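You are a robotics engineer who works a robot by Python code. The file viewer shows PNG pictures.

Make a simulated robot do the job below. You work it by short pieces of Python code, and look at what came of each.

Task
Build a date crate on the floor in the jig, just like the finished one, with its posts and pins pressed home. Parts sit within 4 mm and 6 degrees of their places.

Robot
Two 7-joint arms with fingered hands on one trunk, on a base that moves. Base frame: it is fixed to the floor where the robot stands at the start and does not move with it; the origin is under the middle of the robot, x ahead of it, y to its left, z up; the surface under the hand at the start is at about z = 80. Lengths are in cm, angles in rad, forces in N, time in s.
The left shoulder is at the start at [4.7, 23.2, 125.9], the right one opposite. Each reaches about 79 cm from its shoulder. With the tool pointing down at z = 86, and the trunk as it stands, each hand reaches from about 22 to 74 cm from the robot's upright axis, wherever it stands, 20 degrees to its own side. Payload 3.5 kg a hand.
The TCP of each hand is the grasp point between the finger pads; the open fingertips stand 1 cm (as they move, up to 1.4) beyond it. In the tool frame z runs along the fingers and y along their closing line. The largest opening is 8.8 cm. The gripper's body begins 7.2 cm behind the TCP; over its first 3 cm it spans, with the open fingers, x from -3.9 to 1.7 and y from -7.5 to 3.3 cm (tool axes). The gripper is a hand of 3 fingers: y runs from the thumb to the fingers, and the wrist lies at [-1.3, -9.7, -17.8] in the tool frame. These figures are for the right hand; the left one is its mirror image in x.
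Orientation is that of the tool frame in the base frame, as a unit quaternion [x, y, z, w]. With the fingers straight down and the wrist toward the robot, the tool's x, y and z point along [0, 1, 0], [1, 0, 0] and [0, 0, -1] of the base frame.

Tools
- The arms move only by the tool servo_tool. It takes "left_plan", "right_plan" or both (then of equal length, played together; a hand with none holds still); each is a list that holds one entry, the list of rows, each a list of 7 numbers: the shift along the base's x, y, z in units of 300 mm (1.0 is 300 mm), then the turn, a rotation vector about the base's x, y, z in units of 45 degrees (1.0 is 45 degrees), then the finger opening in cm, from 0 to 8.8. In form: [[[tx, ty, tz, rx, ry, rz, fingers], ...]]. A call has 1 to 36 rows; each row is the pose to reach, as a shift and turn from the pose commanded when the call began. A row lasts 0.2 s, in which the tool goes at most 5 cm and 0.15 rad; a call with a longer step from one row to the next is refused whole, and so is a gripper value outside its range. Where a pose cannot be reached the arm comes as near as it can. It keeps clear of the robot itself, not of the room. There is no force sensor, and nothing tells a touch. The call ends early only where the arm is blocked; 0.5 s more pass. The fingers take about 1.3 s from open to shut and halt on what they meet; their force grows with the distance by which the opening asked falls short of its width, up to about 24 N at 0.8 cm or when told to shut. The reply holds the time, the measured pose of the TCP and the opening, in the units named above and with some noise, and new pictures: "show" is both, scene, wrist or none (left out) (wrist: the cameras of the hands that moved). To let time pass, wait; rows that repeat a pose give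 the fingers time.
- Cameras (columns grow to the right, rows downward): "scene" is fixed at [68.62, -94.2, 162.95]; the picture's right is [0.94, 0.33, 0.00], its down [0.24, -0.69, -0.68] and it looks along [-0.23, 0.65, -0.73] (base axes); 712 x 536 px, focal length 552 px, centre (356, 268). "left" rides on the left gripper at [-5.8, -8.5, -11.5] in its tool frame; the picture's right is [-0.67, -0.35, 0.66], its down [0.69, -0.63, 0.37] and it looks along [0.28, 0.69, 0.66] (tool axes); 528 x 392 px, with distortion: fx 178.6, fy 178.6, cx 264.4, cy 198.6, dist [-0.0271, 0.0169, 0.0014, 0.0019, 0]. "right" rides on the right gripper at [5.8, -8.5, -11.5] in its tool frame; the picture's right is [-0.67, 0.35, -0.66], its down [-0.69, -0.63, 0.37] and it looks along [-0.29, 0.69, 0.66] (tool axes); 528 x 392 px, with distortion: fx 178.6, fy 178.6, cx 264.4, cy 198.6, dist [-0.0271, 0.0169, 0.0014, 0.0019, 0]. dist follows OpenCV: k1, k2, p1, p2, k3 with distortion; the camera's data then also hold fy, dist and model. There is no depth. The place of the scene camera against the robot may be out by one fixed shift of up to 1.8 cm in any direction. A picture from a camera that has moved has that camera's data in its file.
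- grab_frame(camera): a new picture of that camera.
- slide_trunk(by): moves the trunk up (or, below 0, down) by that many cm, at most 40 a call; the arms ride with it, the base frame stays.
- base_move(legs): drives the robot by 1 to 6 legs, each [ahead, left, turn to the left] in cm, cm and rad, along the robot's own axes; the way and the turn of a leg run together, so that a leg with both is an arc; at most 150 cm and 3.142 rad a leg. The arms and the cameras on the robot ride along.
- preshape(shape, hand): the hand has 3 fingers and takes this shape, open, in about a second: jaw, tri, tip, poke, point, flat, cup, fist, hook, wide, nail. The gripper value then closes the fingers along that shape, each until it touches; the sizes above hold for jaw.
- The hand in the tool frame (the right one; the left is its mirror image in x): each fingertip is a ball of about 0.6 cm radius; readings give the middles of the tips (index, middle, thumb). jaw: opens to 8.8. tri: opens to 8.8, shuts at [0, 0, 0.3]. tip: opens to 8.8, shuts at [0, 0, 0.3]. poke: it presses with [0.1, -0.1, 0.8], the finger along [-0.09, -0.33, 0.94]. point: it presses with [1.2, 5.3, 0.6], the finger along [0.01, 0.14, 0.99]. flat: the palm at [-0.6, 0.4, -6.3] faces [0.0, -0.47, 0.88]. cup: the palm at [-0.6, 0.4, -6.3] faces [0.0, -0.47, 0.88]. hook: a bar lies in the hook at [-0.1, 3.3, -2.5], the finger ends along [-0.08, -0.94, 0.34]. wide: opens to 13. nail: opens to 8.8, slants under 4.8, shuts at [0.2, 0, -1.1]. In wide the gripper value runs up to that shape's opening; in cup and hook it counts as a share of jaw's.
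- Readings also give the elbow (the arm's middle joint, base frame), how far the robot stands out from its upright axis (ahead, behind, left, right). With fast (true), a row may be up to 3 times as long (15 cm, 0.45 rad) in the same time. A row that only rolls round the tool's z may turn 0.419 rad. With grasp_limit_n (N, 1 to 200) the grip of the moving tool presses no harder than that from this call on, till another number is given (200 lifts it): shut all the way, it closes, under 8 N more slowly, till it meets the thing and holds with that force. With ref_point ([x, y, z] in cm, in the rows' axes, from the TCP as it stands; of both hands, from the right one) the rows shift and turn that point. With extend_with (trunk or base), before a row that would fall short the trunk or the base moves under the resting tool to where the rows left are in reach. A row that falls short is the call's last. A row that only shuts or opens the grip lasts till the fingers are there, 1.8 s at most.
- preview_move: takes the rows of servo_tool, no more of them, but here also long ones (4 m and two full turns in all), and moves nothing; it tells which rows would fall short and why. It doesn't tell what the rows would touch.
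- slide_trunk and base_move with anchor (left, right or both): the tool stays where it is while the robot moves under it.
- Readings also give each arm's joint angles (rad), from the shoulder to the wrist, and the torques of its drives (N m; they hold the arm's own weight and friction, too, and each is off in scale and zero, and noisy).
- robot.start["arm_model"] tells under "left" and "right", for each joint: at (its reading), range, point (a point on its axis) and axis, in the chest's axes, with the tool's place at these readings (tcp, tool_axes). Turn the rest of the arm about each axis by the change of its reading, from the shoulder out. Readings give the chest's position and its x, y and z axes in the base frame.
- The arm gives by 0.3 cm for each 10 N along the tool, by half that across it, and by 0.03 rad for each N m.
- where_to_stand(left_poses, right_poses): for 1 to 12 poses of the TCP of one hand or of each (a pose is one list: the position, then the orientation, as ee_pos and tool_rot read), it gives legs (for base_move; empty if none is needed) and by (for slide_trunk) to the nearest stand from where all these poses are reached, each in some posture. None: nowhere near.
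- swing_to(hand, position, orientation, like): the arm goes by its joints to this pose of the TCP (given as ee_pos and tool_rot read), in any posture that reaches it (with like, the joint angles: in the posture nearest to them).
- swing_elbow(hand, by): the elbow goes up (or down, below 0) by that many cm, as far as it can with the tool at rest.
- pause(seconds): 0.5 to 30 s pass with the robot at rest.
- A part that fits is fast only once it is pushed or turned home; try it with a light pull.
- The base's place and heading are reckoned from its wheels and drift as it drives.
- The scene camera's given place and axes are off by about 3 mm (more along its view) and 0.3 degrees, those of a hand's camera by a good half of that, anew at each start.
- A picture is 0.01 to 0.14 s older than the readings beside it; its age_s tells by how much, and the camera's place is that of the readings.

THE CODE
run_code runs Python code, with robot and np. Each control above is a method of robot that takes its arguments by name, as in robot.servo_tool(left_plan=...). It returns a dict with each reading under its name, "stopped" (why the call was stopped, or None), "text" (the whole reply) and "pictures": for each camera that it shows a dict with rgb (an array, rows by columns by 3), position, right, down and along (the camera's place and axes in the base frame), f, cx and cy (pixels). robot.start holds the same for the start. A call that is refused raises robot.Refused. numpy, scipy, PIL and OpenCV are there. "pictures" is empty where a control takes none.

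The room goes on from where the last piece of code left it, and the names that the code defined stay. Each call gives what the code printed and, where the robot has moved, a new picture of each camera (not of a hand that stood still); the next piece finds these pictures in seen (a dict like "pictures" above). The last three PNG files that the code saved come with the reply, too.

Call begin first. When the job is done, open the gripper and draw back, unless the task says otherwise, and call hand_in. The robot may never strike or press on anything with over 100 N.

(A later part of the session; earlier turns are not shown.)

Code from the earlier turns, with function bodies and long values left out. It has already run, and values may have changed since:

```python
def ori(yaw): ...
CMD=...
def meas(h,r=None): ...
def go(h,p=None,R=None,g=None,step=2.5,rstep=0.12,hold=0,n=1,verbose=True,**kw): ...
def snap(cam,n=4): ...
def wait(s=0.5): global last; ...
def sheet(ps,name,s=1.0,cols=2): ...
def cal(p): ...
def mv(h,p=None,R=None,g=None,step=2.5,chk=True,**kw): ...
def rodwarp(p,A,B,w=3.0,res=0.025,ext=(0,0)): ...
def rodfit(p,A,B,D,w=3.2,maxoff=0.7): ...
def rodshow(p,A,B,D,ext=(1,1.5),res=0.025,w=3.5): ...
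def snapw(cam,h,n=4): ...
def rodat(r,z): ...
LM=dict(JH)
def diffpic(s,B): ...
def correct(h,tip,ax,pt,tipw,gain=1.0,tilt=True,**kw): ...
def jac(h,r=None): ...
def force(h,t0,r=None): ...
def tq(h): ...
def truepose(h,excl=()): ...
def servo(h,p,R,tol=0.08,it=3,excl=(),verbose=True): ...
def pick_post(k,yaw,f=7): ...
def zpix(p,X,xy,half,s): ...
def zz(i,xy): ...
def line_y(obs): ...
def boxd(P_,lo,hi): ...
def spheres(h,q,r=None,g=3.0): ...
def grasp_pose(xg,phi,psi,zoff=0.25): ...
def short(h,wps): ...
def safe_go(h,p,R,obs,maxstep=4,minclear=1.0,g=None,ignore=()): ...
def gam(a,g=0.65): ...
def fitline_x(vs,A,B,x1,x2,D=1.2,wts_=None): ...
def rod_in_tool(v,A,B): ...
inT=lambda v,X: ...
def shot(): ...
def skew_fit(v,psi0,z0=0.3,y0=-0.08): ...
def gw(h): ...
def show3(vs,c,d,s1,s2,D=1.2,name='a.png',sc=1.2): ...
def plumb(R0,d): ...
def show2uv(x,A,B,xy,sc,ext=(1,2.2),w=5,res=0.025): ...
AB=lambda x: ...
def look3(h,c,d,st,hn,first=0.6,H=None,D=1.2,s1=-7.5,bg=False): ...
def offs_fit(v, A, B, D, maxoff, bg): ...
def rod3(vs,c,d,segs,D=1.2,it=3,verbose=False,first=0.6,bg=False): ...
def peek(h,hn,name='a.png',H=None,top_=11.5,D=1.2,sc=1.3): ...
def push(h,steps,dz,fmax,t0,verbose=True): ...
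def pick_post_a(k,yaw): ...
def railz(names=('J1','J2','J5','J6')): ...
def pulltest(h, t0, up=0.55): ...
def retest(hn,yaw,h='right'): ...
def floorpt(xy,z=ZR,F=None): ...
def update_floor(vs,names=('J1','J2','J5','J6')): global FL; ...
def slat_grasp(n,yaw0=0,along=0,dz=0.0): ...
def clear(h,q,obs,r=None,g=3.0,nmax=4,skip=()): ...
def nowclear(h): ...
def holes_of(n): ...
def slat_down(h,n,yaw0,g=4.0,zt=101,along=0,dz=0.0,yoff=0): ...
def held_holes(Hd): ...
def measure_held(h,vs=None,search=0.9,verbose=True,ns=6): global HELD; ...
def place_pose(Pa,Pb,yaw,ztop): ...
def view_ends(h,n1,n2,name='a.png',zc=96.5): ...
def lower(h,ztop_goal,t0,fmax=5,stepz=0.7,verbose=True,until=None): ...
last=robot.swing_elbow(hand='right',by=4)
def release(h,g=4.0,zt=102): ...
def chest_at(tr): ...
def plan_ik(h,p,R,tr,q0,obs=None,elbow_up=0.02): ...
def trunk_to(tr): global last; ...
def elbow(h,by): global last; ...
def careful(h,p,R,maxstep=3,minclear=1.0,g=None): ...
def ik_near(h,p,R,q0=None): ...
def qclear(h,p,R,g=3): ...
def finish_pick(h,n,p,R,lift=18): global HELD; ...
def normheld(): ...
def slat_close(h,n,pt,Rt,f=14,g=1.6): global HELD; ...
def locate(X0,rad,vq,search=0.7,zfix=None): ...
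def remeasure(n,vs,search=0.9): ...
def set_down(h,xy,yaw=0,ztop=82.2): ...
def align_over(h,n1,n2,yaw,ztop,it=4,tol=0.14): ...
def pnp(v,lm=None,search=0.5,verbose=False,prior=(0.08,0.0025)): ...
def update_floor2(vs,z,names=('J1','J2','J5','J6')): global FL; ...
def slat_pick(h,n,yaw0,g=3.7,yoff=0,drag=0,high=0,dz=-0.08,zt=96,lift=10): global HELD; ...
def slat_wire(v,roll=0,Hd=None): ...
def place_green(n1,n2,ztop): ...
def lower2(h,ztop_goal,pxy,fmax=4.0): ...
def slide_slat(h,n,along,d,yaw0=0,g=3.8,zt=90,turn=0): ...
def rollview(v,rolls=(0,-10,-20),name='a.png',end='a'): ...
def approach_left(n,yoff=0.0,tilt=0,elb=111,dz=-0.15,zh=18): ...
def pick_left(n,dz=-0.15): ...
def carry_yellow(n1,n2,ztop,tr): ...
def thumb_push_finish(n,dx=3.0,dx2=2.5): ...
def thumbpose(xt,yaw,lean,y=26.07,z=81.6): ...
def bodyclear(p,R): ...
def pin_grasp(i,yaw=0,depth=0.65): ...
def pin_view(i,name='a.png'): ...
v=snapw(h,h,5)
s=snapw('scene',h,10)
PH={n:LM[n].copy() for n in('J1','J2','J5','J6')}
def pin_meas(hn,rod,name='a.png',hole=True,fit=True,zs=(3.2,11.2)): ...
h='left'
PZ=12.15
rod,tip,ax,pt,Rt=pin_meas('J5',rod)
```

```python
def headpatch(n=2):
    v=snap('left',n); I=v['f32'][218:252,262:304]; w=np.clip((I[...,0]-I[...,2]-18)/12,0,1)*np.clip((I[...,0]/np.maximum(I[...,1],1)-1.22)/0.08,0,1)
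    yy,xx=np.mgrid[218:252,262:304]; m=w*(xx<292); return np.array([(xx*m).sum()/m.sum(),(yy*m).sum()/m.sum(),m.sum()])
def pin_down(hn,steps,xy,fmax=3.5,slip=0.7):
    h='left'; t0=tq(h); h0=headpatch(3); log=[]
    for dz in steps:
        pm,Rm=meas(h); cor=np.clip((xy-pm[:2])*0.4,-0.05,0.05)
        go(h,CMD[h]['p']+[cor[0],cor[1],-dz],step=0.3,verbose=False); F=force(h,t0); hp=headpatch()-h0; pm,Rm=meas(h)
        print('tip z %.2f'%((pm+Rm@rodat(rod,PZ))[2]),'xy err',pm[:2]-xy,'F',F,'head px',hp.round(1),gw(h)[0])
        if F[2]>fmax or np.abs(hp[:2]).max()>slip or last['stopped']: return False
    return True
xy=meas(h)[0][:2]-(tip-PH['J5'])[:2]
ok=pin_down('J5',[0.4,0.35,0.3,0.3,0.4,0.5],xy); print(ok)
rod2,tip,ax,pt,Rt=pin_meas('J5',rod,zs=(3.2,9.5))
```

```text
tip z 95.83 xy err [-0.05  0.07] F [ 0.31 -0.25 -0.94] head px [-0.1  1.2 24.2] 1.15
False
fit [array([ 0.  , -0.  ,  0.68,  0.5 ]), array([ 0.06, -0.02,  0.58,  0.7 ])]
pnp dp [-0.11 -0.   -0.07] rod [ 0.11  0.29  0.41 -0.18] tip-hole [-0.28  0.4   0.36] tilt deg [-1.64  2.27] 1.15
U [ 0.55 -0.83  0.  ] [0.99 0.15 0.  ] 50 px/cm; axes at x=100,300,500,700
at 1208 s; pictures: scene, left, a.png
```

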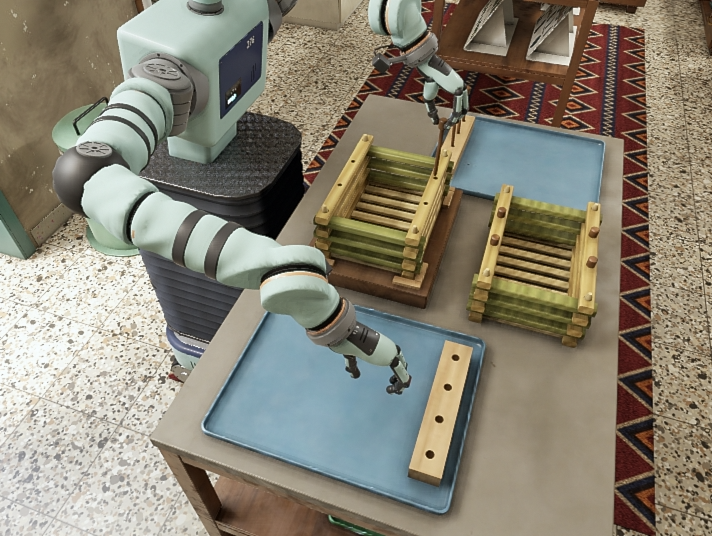

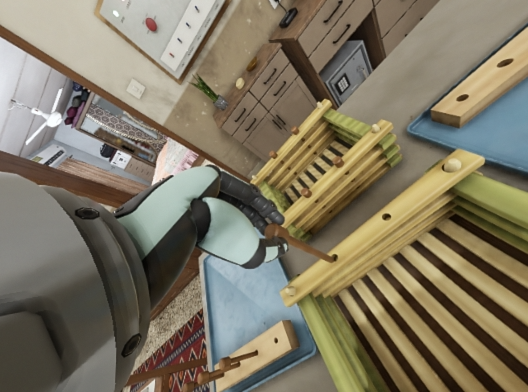

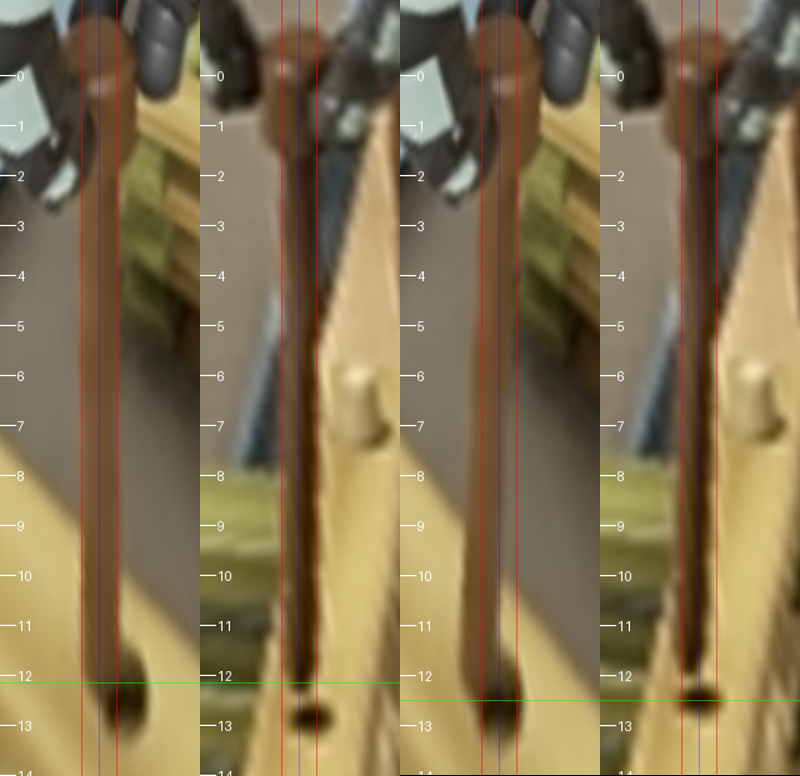

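```python
def tipoff(rod,n=2):
    v=snapw('left','left',n); f=rodfit(v,v['htcp']+v['hR']@rodat(rod,3.2),v['htcp']+v['hR']@rodat(rod,10.5),0.7,maxoff=0.5); return round(f['a'],2),round(f['b'],2)
print(tipoff(rod2),gw(h))
go(h,CMD[h]['p']+[0,0,1.2],step=0.3,verbose=False); print('up',tipoff(rod2),gw(h))
for k in range(3): wait(0.5); print('wait',tipoff(rod2),gw(h))
for k in range(6):
    go(h,CMD[h]['p']+[0,0,0.3*(-1)**k],step=0.3,verbose=False); print('move',tipoff(rod2),gw(h))
```

```text
(np.float64(-0.0), np.float64(0.0)) (1.15, [[-0.67, 1.1, 0.33], [0.8, 1.12, 0.25], [0.14, -1.11, 0.27]])
up (np.float64(0.14), np.float64(0.21)) (1.02, [[-0.67, 1.1, 0.33], [0.7, 1.14, 0.33], [-0.03, -1.04, 0.28]])
wait (np.float64(0.14), np.float64(0.2)) (1.02, [[-0.67, 1.1, 0.33], [0.7, 1.14, 0.33], [-0.03, -1.04, 0.28]])
wait (np.float64(0.17), np.float64(0.18)) (1.02, [[-0.67, 1.1, 0.33], [0.7, 1.14, 0.33], [-0.03, -1.04, 0.28]])
wait (np.float64(0.14), np.float64(0.18)) (1.02, [[-0.64, 1.09, 0.38], [0.7, 1.14, 0.33], [-0.03, -1.04, 0.28]])
move (np.float64(0.25), np.float64(0.19)) (1.06, [[-0.71, 1.13, 0.44], [0.78, 1.15, 0.3], [-0.08, -1.13, 0.2]])
move (np.float64(-0.19), np.float64(-0.19)) (1.06, [[-0.71, 1.13, 0.44], [0.78, 1.15, 0.3], [-0.08, -1.13, 0.2]])
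move (np.float64(0.05), np.float64(-0.03)) (1.06, [[-0.71, 1.13, 0.44], [0.78, 1.15, 0.3], [-0.08, -1.13, 0.2]])
move (np.float64(0.03), np.float64(0.09)) (1.06, [[-0.75, 1.13, 0.29], [0.78, 1.15, 0.3], [0.02, -0.99, 0.2]])
move (np.float64(0.12), np.float64(0.15)) (1.06, [[-0.75, 1.13, 0.29], [0.78, 1.15, 0.3], [0.02, -0.99, 0.2]])
move (np.float64(0.1), np.float64(0.19)) (1.06, [[-0.75, 1.13, 0.29], [0.78, 1.15, 0.3], [0.02, -0.99, 0.2]])
at 1214 s; pictures: scene, left
```

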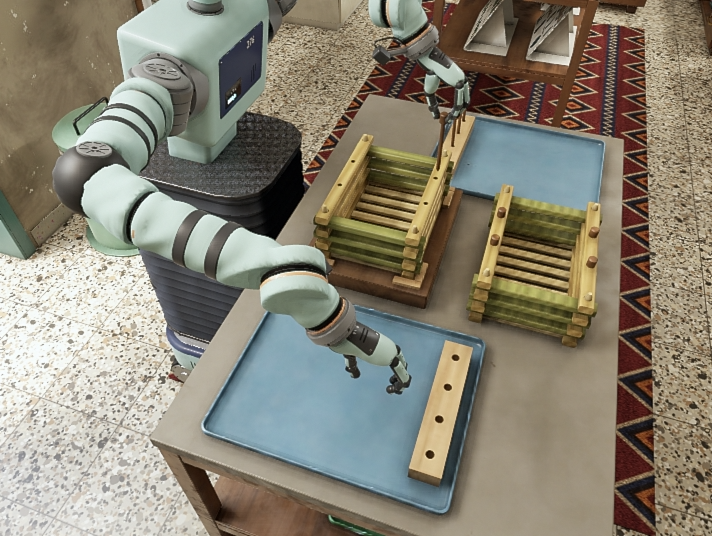

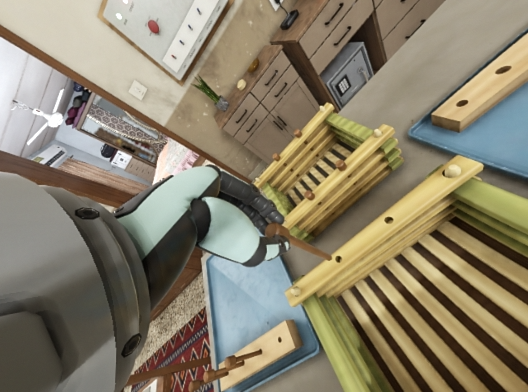

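```python
V0=snapw('left','left',6)
def pixoff(rod,n=2):
    v=snap('left',n); x=dict(V0); x['f32']=v['f32']; x['rgb']=v['rgb']
    f=rodfit(x,V0['htcp']+V0['hR']@rodat(rod,3.2),V0['htcp']+V0['hR']@rodat(rod,10.5),0.7,maxoff=0.5); return '%.2f/%.2f'%(f['a'],f['b'])
print('rest',[pixoff(rod2) for k in range(4)])
o=[]
for k in range(6): wait(0.5); o.append(pixoff(rod2))
print('wait',o); o=[]
for k in range(6): go(h,CMD[h]['p'],verbose=False); o.append(pixoff(rod2))
print('null',o); o=[]
for k in range(8): go(h,CMD[h]['p']+[0,0,0.3*(-1)**k],step=0.3,verbose=False); o.append(pixoff(rod2))
print('move',o); print(gw(h))
```

```text
rest ['0.10/0.19', '0.10/0.19', '0.10/0.19', '0.10/0.19']
wait ['0.10/0.19', '0.10/0.19', '0.10/0.19', '0.10/0.18', '0.10/0.18', '0.11/0.17']
null ['0.10/0.19', '0.10/0.19', '0.10/0.19', '0.10/0.19', '0.10/0.19', '0.10/0.18']
move ['0.09/0.18', '0.10/0.19', '0.10/0.19', '0.19/0.43', '0.29/0.75', '0.31/0.74', '0.29/0.76', '0.30/0.75']
(1.12, [[-0.73, 1.08, 0.27], [0.89, 1.29, 0.42], [0.01, -1.08, 0.18]])
at 1223 s; pictures: scene
```

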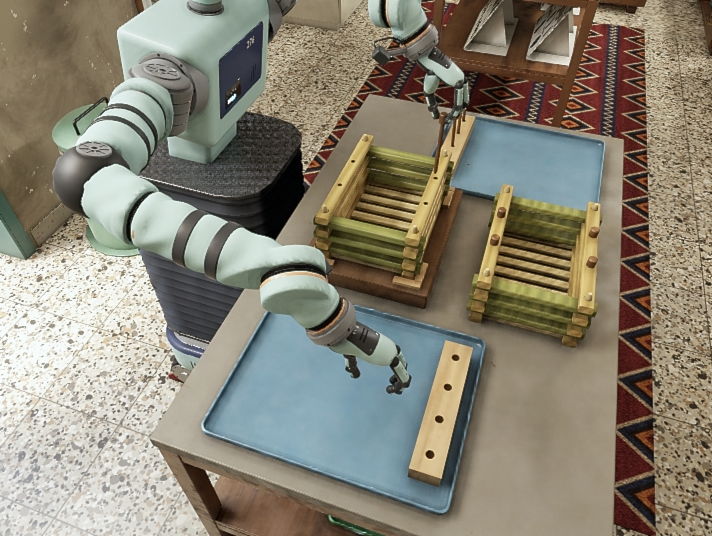

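```python
rodg=np.array([0.0,0.2,-0.2,0.15])
rod,tip,ax,pt,Rt=pin_meas('J5',rodg)
```

```text
fit [array([-0.02,  0.01,  0.74,  0.51]), array([-0.01, -0.01,  0.6 ,  0.69])]
pnp dp [-0.03  0.02 -0.01] rod [ 0.05  0.17 -0.22 -0.22] tip-hole [-0.2  -0.41  1.4 ] tilt deg [-0.96 -1.47] 1.12
U [ 0.54 -0.84 -0.  ] [0.99 0.15 0.  ] 50 px/cm; axes at x=100,300,500,700
at 1223 s; pictures: a.png
```

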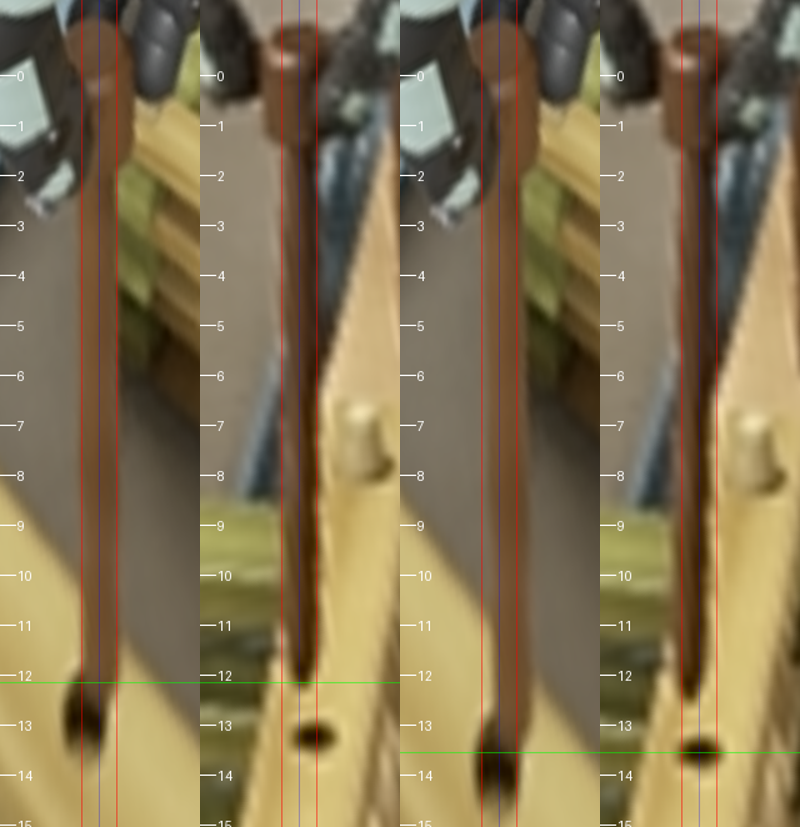

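```python
def pin_align(hn,rod,hgt=0.35,tol=0.11,it=6):
    h='left'
    for k in range(it):
        rod,tip,ax,pt,Rt=pin_meas(hn,rod); e=tip-PH[hn]
        if np.linalg.norm(e[:2])<tol and e[2]<hgt+0.35: return True,rod,tip,ax,pt
        tl=np.degrees(np.linalg.norm(ax[:2]))>1.6
        correct(h,tip,ax,pt,PH[hn]+[0,0,hgt+(0.3 if np.linalg.norm(e[:2])>0.6 else 0)],gain=1.0 if (tl or np.linalg.norm(e[:2])>0.3) else 0.8,tilt=tl,verbose=False)
    rod,tip,ax,pt,Rt=pin_meas(hn,rod); e=tip-PH[hn]
    return np.linalg.norm(e[:2])<tol+0.03,rod,tip,ax,pt
import io,contextlib
def quiet(f,*a,**k):
    b=io.StringIO()
    with contextlib.redirect_stdout(b): r=f(*a,**k)
    print('\n'.join(l for l in b.getvalue().split('\n') if l.startswith('pnp'))); return r
ok,rod,tip,ax,pt=quiet(pin_align,'J5',rod); print(ok)
if ok:
    t0=tq(h); go(h,CMD[h]['p']+[0,0,-(tip[2]-PH['J5'][2]+0.5)],step=0.5,verbose=False); print(force(h,t0),gw(h))
    rod2,tip,ax,pt,Rt=pin_meas('J5',rod,zs=(3.2,10.2))
```

```text
pnp dp [-0.03  0.02 -0.01] rod [ 0.05  0.17 -0.22 -0.22] tip-hole [-0.2  -0.41  1.4 ] tilt deg [-0.96 -1.47] 1.12
pnp dp [-0.04 -0.   -0.02] rod [-0.04  0.21 -0.37 -0.18] tip-hole [ 0.03 -0.24  0.44] tilt deg [-0.12 -0.55] 1.12
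pnp dp [-0.03 -0.02 -0.04] rod [ 0.04  0.23 -0.26 -0.13] tip-hole [0.04 0.01 0.44] tilt deg [-0.   -0.29] 1.13
True
[-0.19 -0.24  2.96] (1.27, [[-0.67, 1.12, 0.26], [0.79, 1.13, 0.25], [-0.14, -1.03, 0.2]])
fit [array([-0.01, -0.01,  0.7 ,  0.52]), array([ 0.  , -0.  ,  0.58,  0.79])]
pnp dp [-0.07 -0.03 -0.07] rod [0.08 0.25 0.23 0.16] tip-hole [ 0.33  0.66 -0.48] tilt deg [1.74 2.49] 1.27
U [ 0.53 -0.85  0.  ] [0.99 0.15 0.  ] 50 px/cm; axes at x=100,300,500,700
at 1226 s; pictures: scene, left, a.png
```

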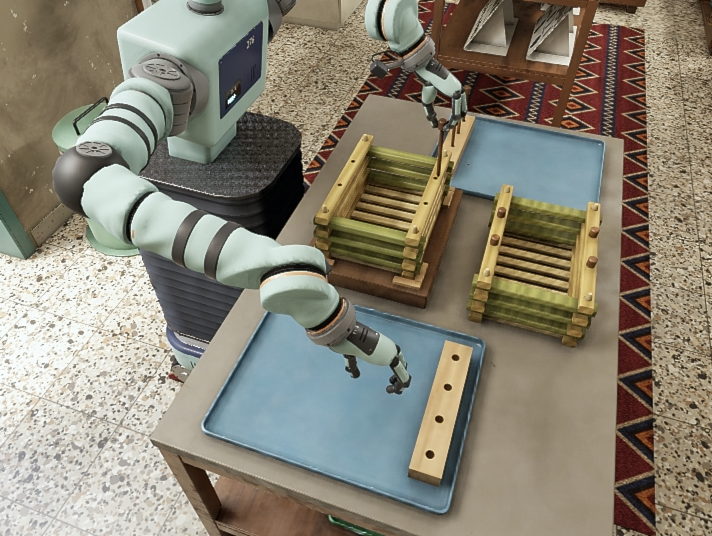

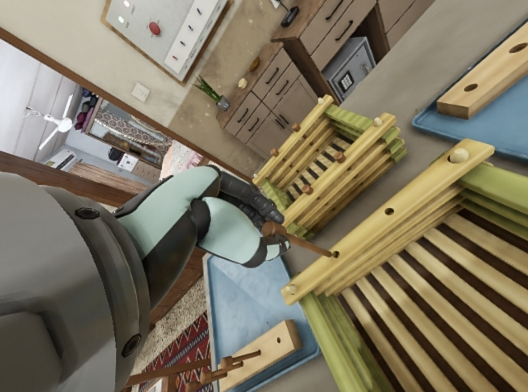

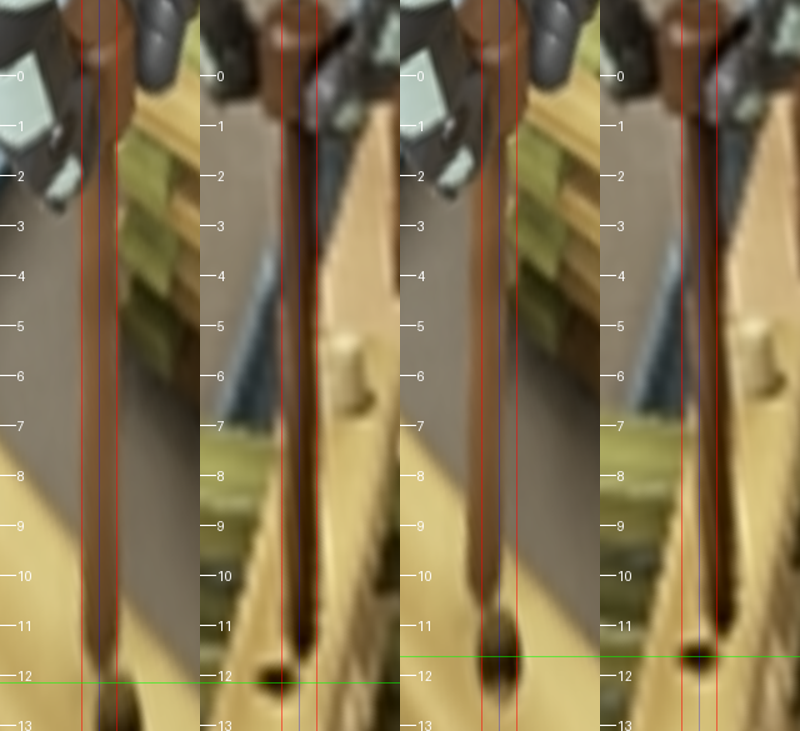

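```python
PZ=11.7
go(h,CMD[h]['p']+[0,0,0.35],step=0.12,verbose=False); print(gw(h),force(h,t0))
rod,tip,ax,pt,Rt=pin_meas('J5',rod2,zs=(3.2,10.7))
```

```text
(1.31, [[-0.67, 1.12, 0.26], [0.74, 1.13, 0.33], [-0.14, -1.03, 0.2]]) [ 0.65 -0.5  -0.48]
fit [array([ 0.05, -0.01,  0.7 ,  0.54]), array([-0.  , -0.  ,  0.58,  0.76])]
pnp dp [-0.09  0.11 -0.04] rod [-0.08  0.32 -0.16  0.08] tip-hole [0.22 0.46 0.11] tilt deg [0.7  1.15] 1.31
U [ 0.54 -0.84  0.  ] [0.99 0.15 0.  ] 50 px/cm; axes at x=100,300,500,700
at 1227 s; pictures: scene, a.png
```

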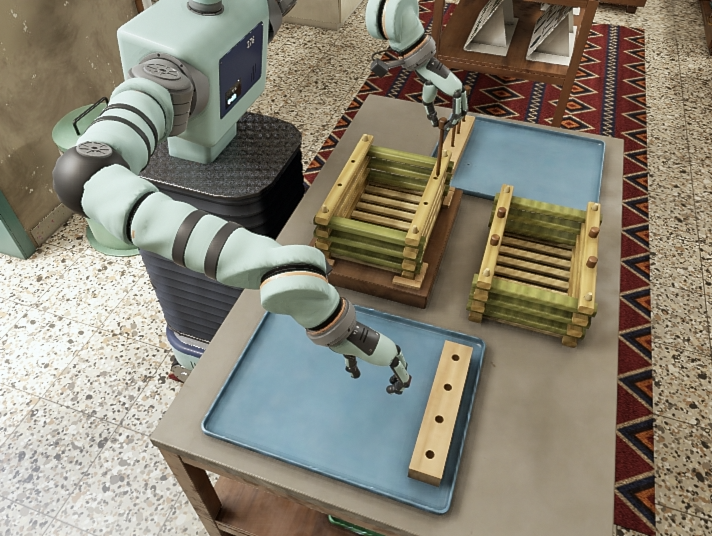

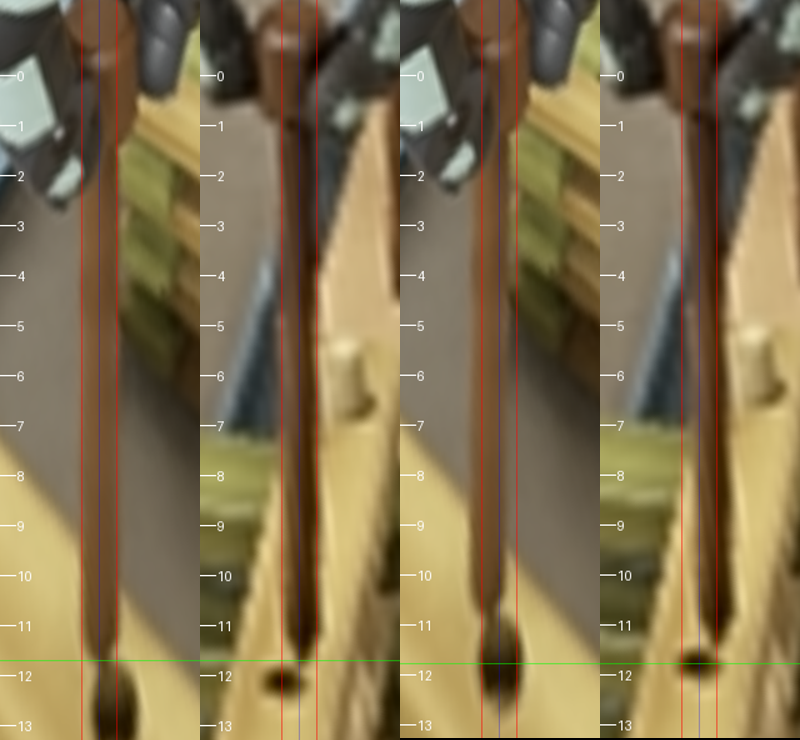

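```python
BIAS=np.array([0.05,0.03,0])
def pin_seek(hn,rod,hgt=0.15,tol=0.12,it=7,dip=0.3):
    h='left'
    for k in range(it):
        rod,tip,ax,pt,Rt=pin_meas(hn,rod,zs=(3.2,PZ-1.0)); e=tip+BIAS-PH[hn]
        if np.linalg.norm(e[:2])<tol and e[2]<hgt+0.15:
            t0=tq(h); go(h,CMD[h]['p']+[0,0,-(e[2]+dip)],step=0.25,verbose=False); F=force(h,t0)
            rod,tip,ax,pt,Rt=pin_meas(hn,rod,zs=(3.2,PZ-1.5)); print('pnp-after dip F',F); return True,rod,tip,ax,pt
        gn=1.0 if np.linalg.norm(e[:2])>0.3 else 0.85
        go(h,CMD[h]['p']+[-gn*e[0],-gn*e[1],(hgt-e[2]) if abs(hgt-e[2])>0.08 else 0],step=0.25,verbose=False)
    rod,tip,ax,pt,Rt=pin_meas(hn,rod,zs=(3.2,PZ-1.0)); return False,rod,tip,ax,pt
ok,rod,tip,ax,pt=quiet(pin_seek,'J5',rod); print(ok)
```

```text
pnp dp [-0.09  0.11 -0.04] rod [-0.1   0.32 -0.17  0.08] tip-hole [0.22 0.46 0.11] tilt deg [0.69 1.28] 1.31
pnp dp [-0.06  0.   -0.04] rod [0.07 0.22 0.1  0.  ] tip-hole [-0.03 -0.02  0.24] tilt deg [0.94 1.88] 1.31
pnp dp [ 0.07 -0.01  0.01] rod [ 0.07  0.21 -0.02 -0.09] tip-hole [-0.09 -0.12 -0.38] tilt deg [0.6  1.07] 1.3
pnp-after dip F [ 0.06  0.56 -0.01]
True
at 1229 s; pictures: scene, left, a.png
```

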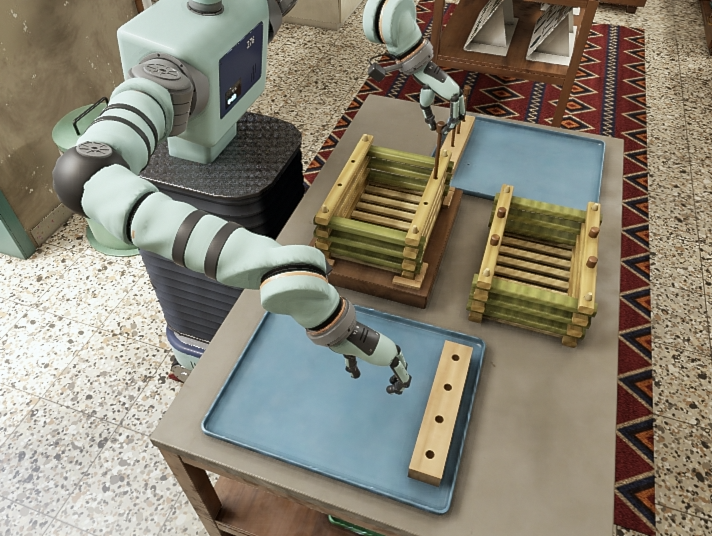

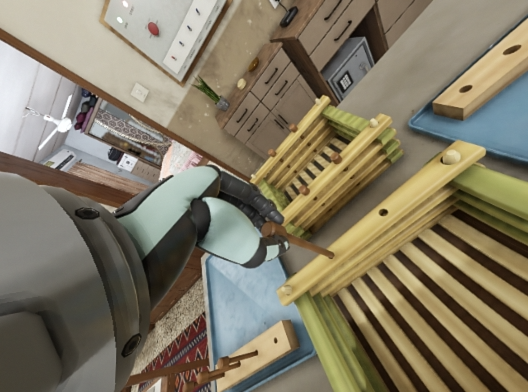

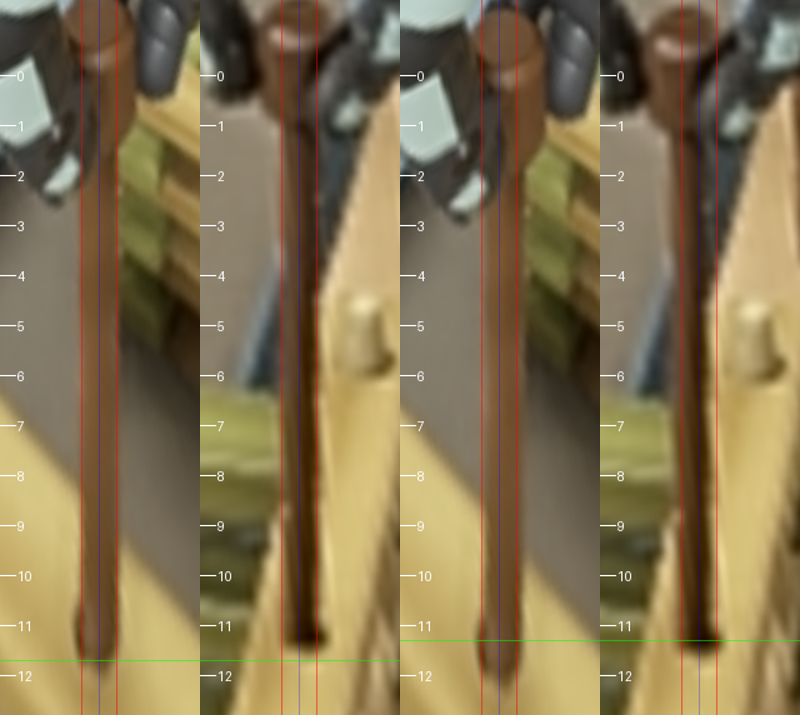

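```python
def pin_feed(hn,rod,steps,fmax=2.5):
    h='left'; pt,Rt,_=truepose(h); xy=meas(h)[0][:2]-((pt+Rt@rodat(rod,0.3))-PH[hn]+BIAS*0.5)[:2]; t0=tq(h)
    for dz in steps:
        pm,Rm=meas(h); cor=np.clip((xy-pm[:2])*0.6,-0.2,0.2)
        go(h,CMD[h]['p']+[cor[0],cor[1],-dz],step=0.3,verbose=False); F=force(h,t0); pm,Rm=meas(h); v=snap(h,1)
        I=v['f32'][215:245,258:292]; w=((I[...,0]-I[...,2]>25)&(I[...,0]>1.3*I[...,1])); yy,xx=np.mgrid[215:245,258:292]
        print('tip z %.2f'%((pm+Rm@rodat(rod,PZ))[2]),'xy err',pm[:2]-xy,'F',F,'head left px %.1f'%np.percentile(xx[w],3),gw(h)[0])
        if F[2]>fmax or last['stopped']: return False
    return True
ok=pin_feed('J5',rod,[0.4,0.5,0.6,0.6,0.4,0.3,0.3,0.4,0.5]); print(ok)
r_=quiet(pin_meas,'J5',rod,zs=(3.0,7.0))
```

```text
tip z 94.60 xy err [ 0.07 -0.12] F [-0.1   0.01 -0.07] head left px 264.0 1.3
tip z 94.12 xy err [-0.05 -0.03] F [0.09 0.02 0.34] head left px 264.0 1.3
tip z 93.69 xy err [0.07 0.07] F [-0.49  0.37  0.52] head left px 264.0 1.3
tip z 92.92 xy err [0.08 0.02] F [-0.04  0.55 -0.2 ] head left px 264.0 1.3
tip z 92.49 xy err [-0.07 -0.1 ] F [-0.96  0.44  0.65] head left px 264.0 1.3
tip z 92.38 xy err [-0.04 -0.15] F [-0.79  0.71  1.17] head left px 264.0 1.3
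tip z 91.91 xy err [0.02 0.09] F [ 0.93  0.14 -0.66] head left px 264.4 1.3
tip z 91.74 xy err [-0.05 -0.01] F [ 1.58 -0.93 -1.18] head left px 264.0 1.3
tip z 91.15 xy err [-0.03 -0.01] F [ 1.61 -0.83 -1.39] head left px 264.0 1.3
True
pnp dp [0.08 0.04 0.04] rod [ 0.06  0.07 -0.14 -0.2 ] tip-hole [-0.02  0.07 -4.22] tilt deg [0.72 0.31] 1.3
at 1236 s; pictures: scene, left, a.png
```

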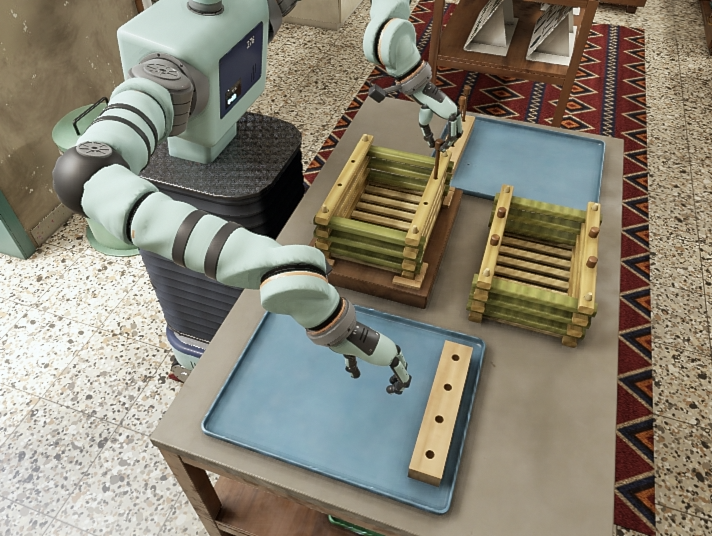

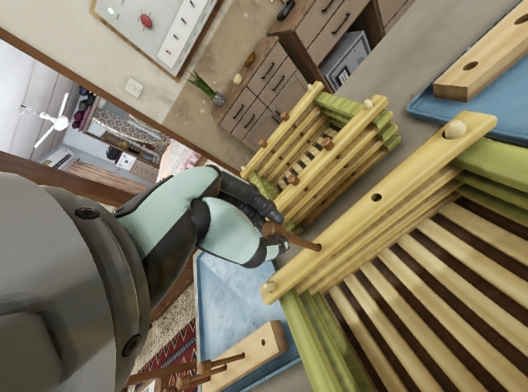

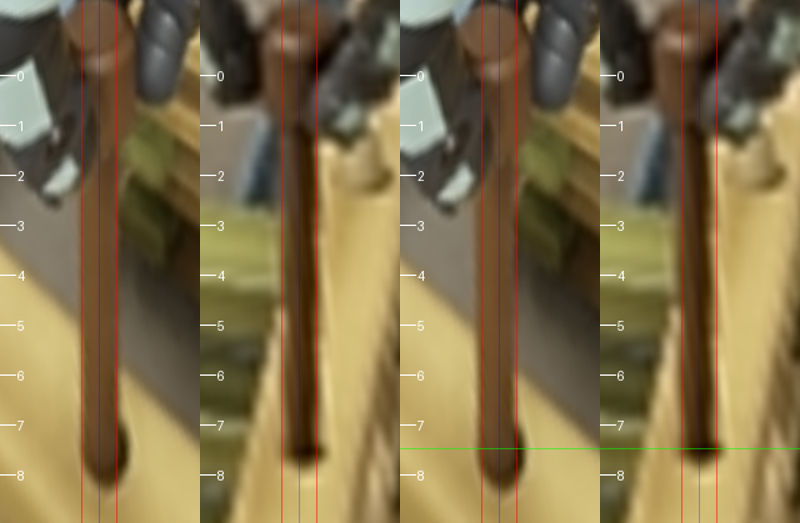

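```python
ok=pin_feed('J5',rod,[0.9,0.9,0.4,0.4,0.5,0.9,0.9,0.5,0.35,0.35,0.3],fmax=3); print(ok)
```

```text
tip z 90.21 xy err [ 0.02 -0.15] F [-0.88  1.11  1.03] head left px 264.0 1.3
tip z 89.26 xy err [-0.13  0.28] F [-0.24  0.   -0.09] head left px 265.0 1.3
tip z 88.79 xy err [0.11 0.11] F [-1.09  0.49  1.24] head left px 264.0 1.33
tip z 88.42 xy err [-0.12 -0.  ] F [0.1  0.3  0.02] head left px 264.0 1.33
tip z 88.03 xy err [ 0.   -0.16] F [-0.    0.4   0.98] head left px 264.0 1.33
tip z 87.10 xy err [-0.09 -0.06] F [-0.84 -0.52  0.59] head left px 264.0 1.15
tip z 86.24 xy err [ 0.19 -0.03] F [-0.69  0.17  0.65] head left px 264.0 1.17
tip z 85.58 xy err [0.08 0.14] F [ 1.33 -0.69 -1.29] head left px 265.0 1.2
tip z 85.28 xy err [-0.05 -0.07] F [-0.22  1.06  1.49] head left px 264.0 1.07
tip z 85.06 xy err [0.11 0.04] F [ 2.49 -1.38 -0.47] head left px 264.0 1.06
tip z 84.86 xy err [-0.15  0.01] F [0.44 0.37 0.69] head left px 258.0 1.05
True
at 1247 s; pictures: scene, left
```

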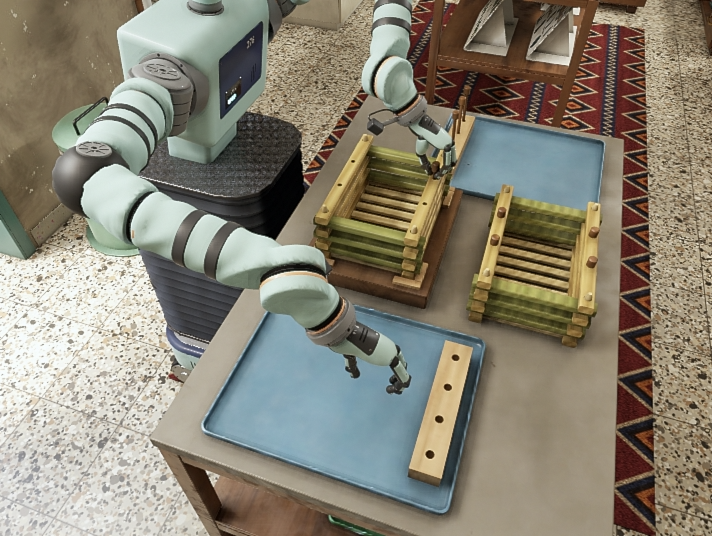

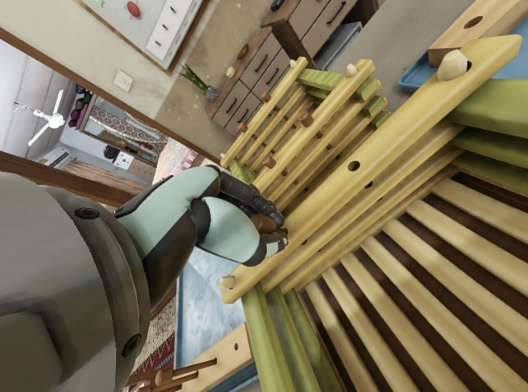

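```python
print(gw(h)); go(h,g=3.2,n=4,verbose=False); go(h,CMD[h]['p']+[0,0,5],step=0.8,hold=1,verbose=False)
def headview(hn,name='a.png',cams=('left',)):
    H=PH[hn]; ims=[]
    for c in cams:
        v=snap(c,5); pt,Rt,q=pnp(v,{k:x for k,x in LM.items() if k!=hn}); Hm=v['tcp']+v['R']@Rt.T@(H-pt); up=v['R']@Rt.T@np.array([0,0,1.])
        ims.append(rodshow(v,Hm+up*4,Hm-up*11,0.7,ext=(0.5,0.5),w=5))
    s=snap('scene',12); ims.append(rodshow(s,H+[0,0,4],H-[0,0,11],0.7,ext=(0.5,0.5),w=5)); sheet(ims,name,1.3,cols=3); return s
LM.pop('J5',None); s=headview('J5')
```

```text
(1.05, [[-0.71, 0.93, 0.28], [0.79, 0.96, 0.17], [-0.07, -0.7, 0.1]])
at 1251 s; pictures: scene, left, a.png
```

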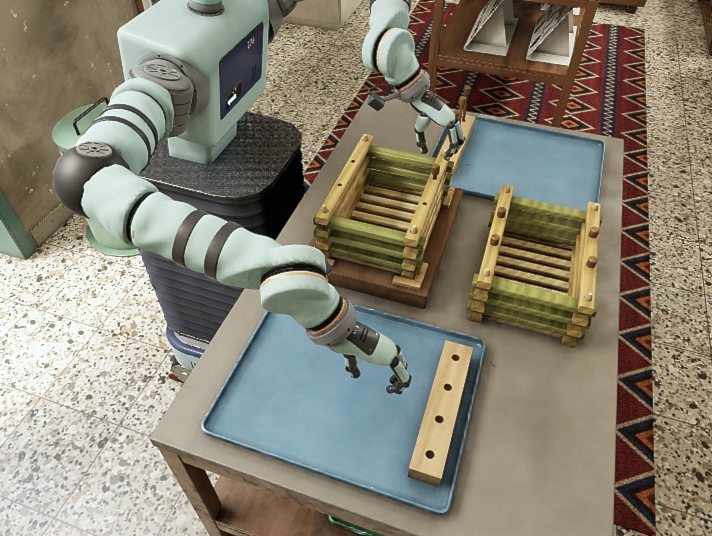

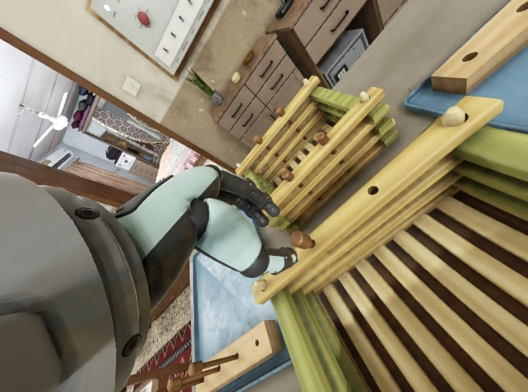

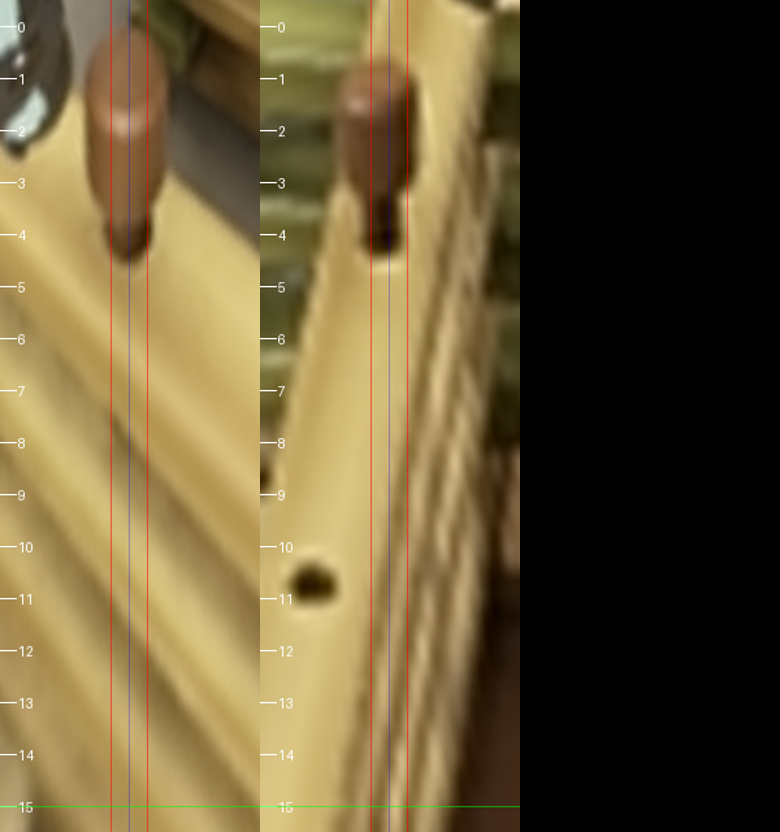

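```python
h='left'; go(h,g=0,grasp_limit_n=200,verbose=False); print(gw(h)); tips=np.array(gw(h)[1]); cen=np.array([tips[:,0].mean(),(tips[:2,1].mean()*1.3+tips[2,1]*0.7)/2,0]); print(cen)
R=ori(0); Hh=PH['J5']+[-0.12,-0.08,0]; p=np.r_[(Hh-R@cen)[:2],100.0]
go(h,p,R,step=0.6,verbose=False); pt,Rt=servo(h,p,R,tol=0.1,it=2); off=pt-meas(h)[0]
go(h,CMD[h]['p']+[0,0,-0.4],step=0.3,verbose=False); t0=tq(h)
r=push(h,10,0.22,9,t0); print(r,off,gw(h))
```

```text
(0.0, [[-0.65, 0.09, 0.29], [0.77, 0.13, 0.32], [0.03, -0.4, 0.21]])
[ 0.05 -0.07  0.  ]
servo err [-0.13 -0.07 -0.1 ] [ 0.13  0.08 -0.05]
99.32 [54.26 -5.78 99.23] F [-0.32  0.68  0.78] 0.0
99.1 [54.06 -5.86 99.06] F [0.09 0.17 2.87] 0.0
98.88 [54.19 -5.91 98.85] F [0.39 0.75 5.39] 0.0
98.66 [54.16 -6.02 98.52] F [ 1.44 -1.09  1.4 ] 0.0
98.44 [54.1  -5.87 98.52] F [0.17 0.73 4.83] 0.0
98.22 [54.13 -5.8  98.45] F [-0.07  0.02  7.24] 0.0
98.0 [54.24 -5.9  98.33] F [-0.36  0.49 11.31] 0.0
True [0.12 0.12 0.13] (0.0, [[-0.61, -0.21, 0.22], [0.83, -0.09, 0.2], [0.02, 0.25, 0.1]])
at 1261 s; pictures: scene, left
```

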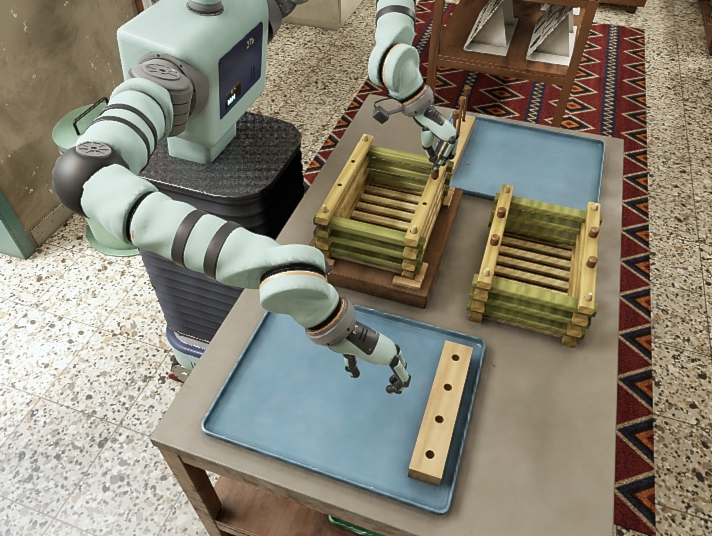

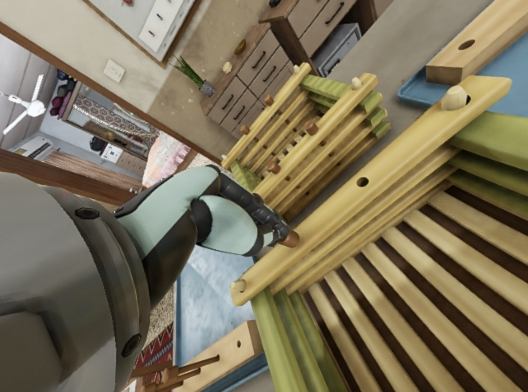

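```python
s=headview('J5')
```

```text
at 1261 s; pictures: a.png
```

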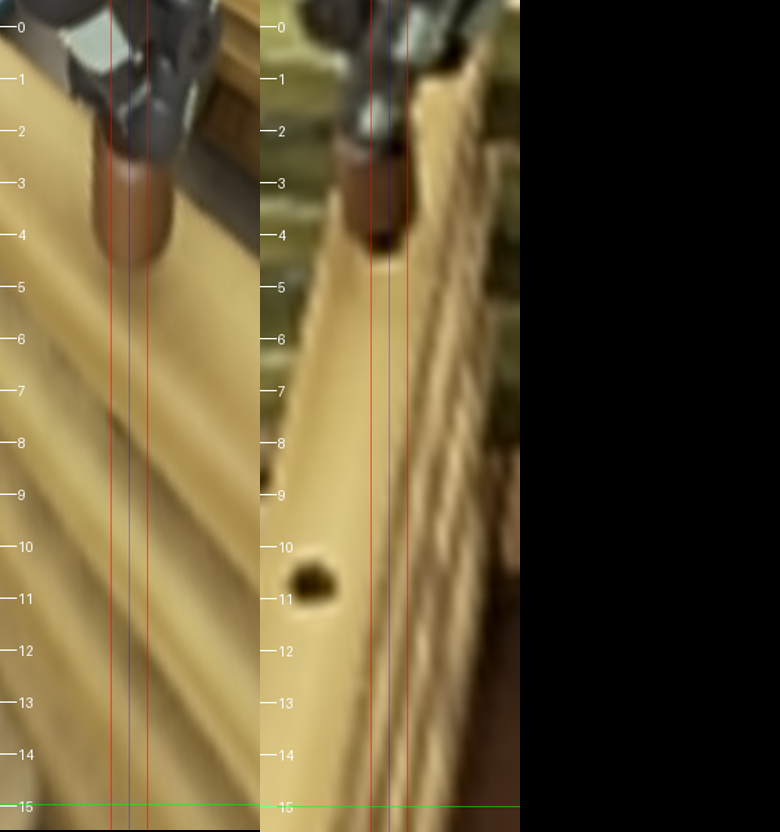

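```python
r=push(h,8,0.2,19,t0); print(r,gw(h)); s=headview('J5')
```

```text
97.8 [54.09 -6.03 98.02] F [1.15 0.84 9.45] 0.0
97.6 [54.23 -5.93 97.94] F [ 2.52  0.63 10.69] 0.0
97.4 [54.2  -5.88 97.8 ] F [ 2.19  0.37 10.97] 0.0
97.2 [54.2  -5.88 97.79] F [ 1.21  1.34 17.63] 0.0
97.0 [54.21 -5.89 97.78] F [ 2.71  1.15 21.11] 0.0
True (0.0, [[-0.61, -0.21, 0.22], [0.78, -0.1, 0.14], [0.02, 0.25, 0.1]])
at 1263 s; pictures: scene, left, a.png
```

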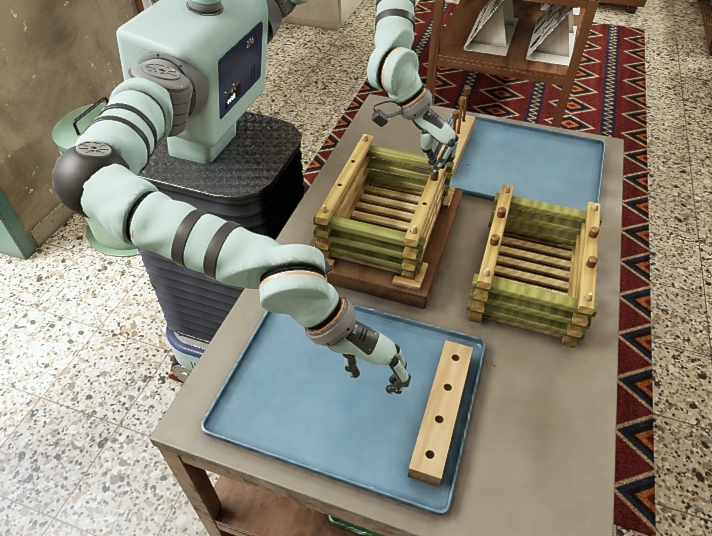

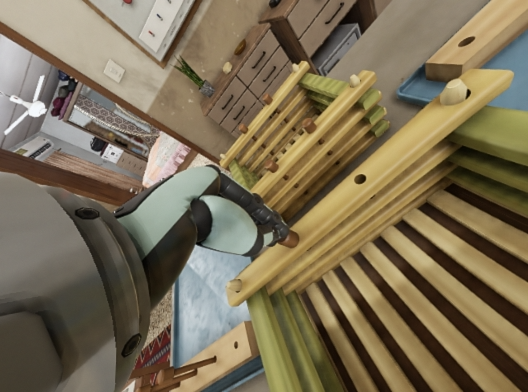

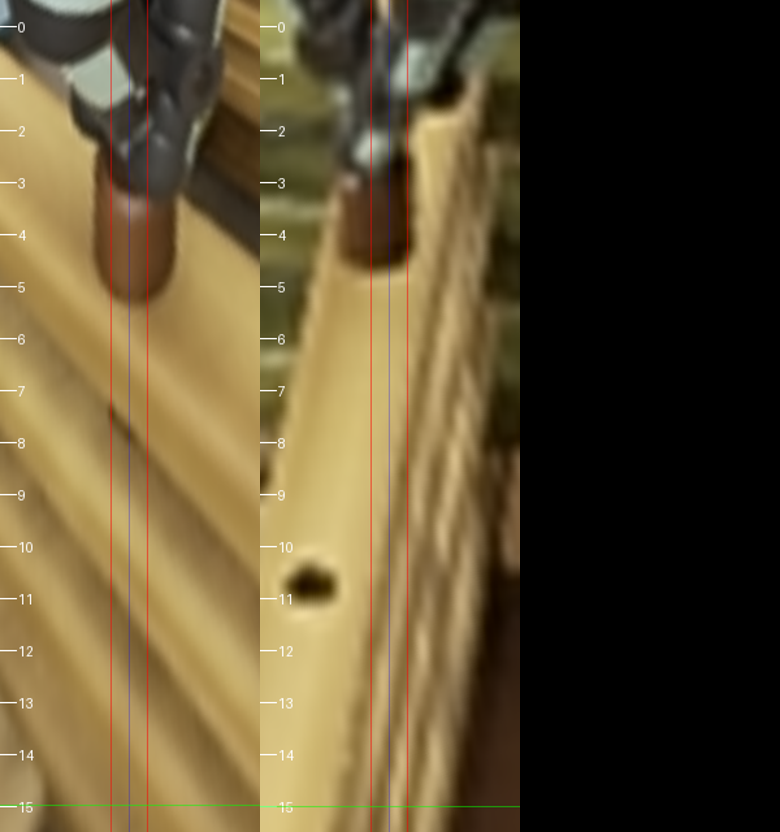

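```python
go(h,CMD[h]['p']+[0,0,1.5],step=0.3,verbose=False); go(h,CMD[h]['p']+[0,0,5],g=3.0,step=1,hold=2,verbose=False); print(gw(h))
s=headview('J5')
vs=[s,snap('left',5)]; vq=[(x,cal(x) if x['cam']=='scene' else pnp(x,{k:LM[k] for k in LM if k!='J6'})[2]) for x in vs]
for n in('J1','J2','J6'): print(n,locate(PH[n],0.42,vq[:1],zfix=95.4),locate(PH[n],0.42,vq[1:],zfix=95.4))
```

```text
(3.01, [[-0.7, 2.1, 0.28], [0.74, 2.06, 0.32], [-0.02, -2.07, 0.2]])
J1 (array([37.39, -5.78, 95.4 ]), 1) (None, 0)
J2 (array([ 37.46, -13.78,  95.4 ]), 1) (None, 0)
J6 (array([ 54.32, -13.78,  95.4 ]), 1) (array([ 54.39, -13.75,  95.4 ]), 1)
at 1266 s; pictures: scene, left, a.png
```

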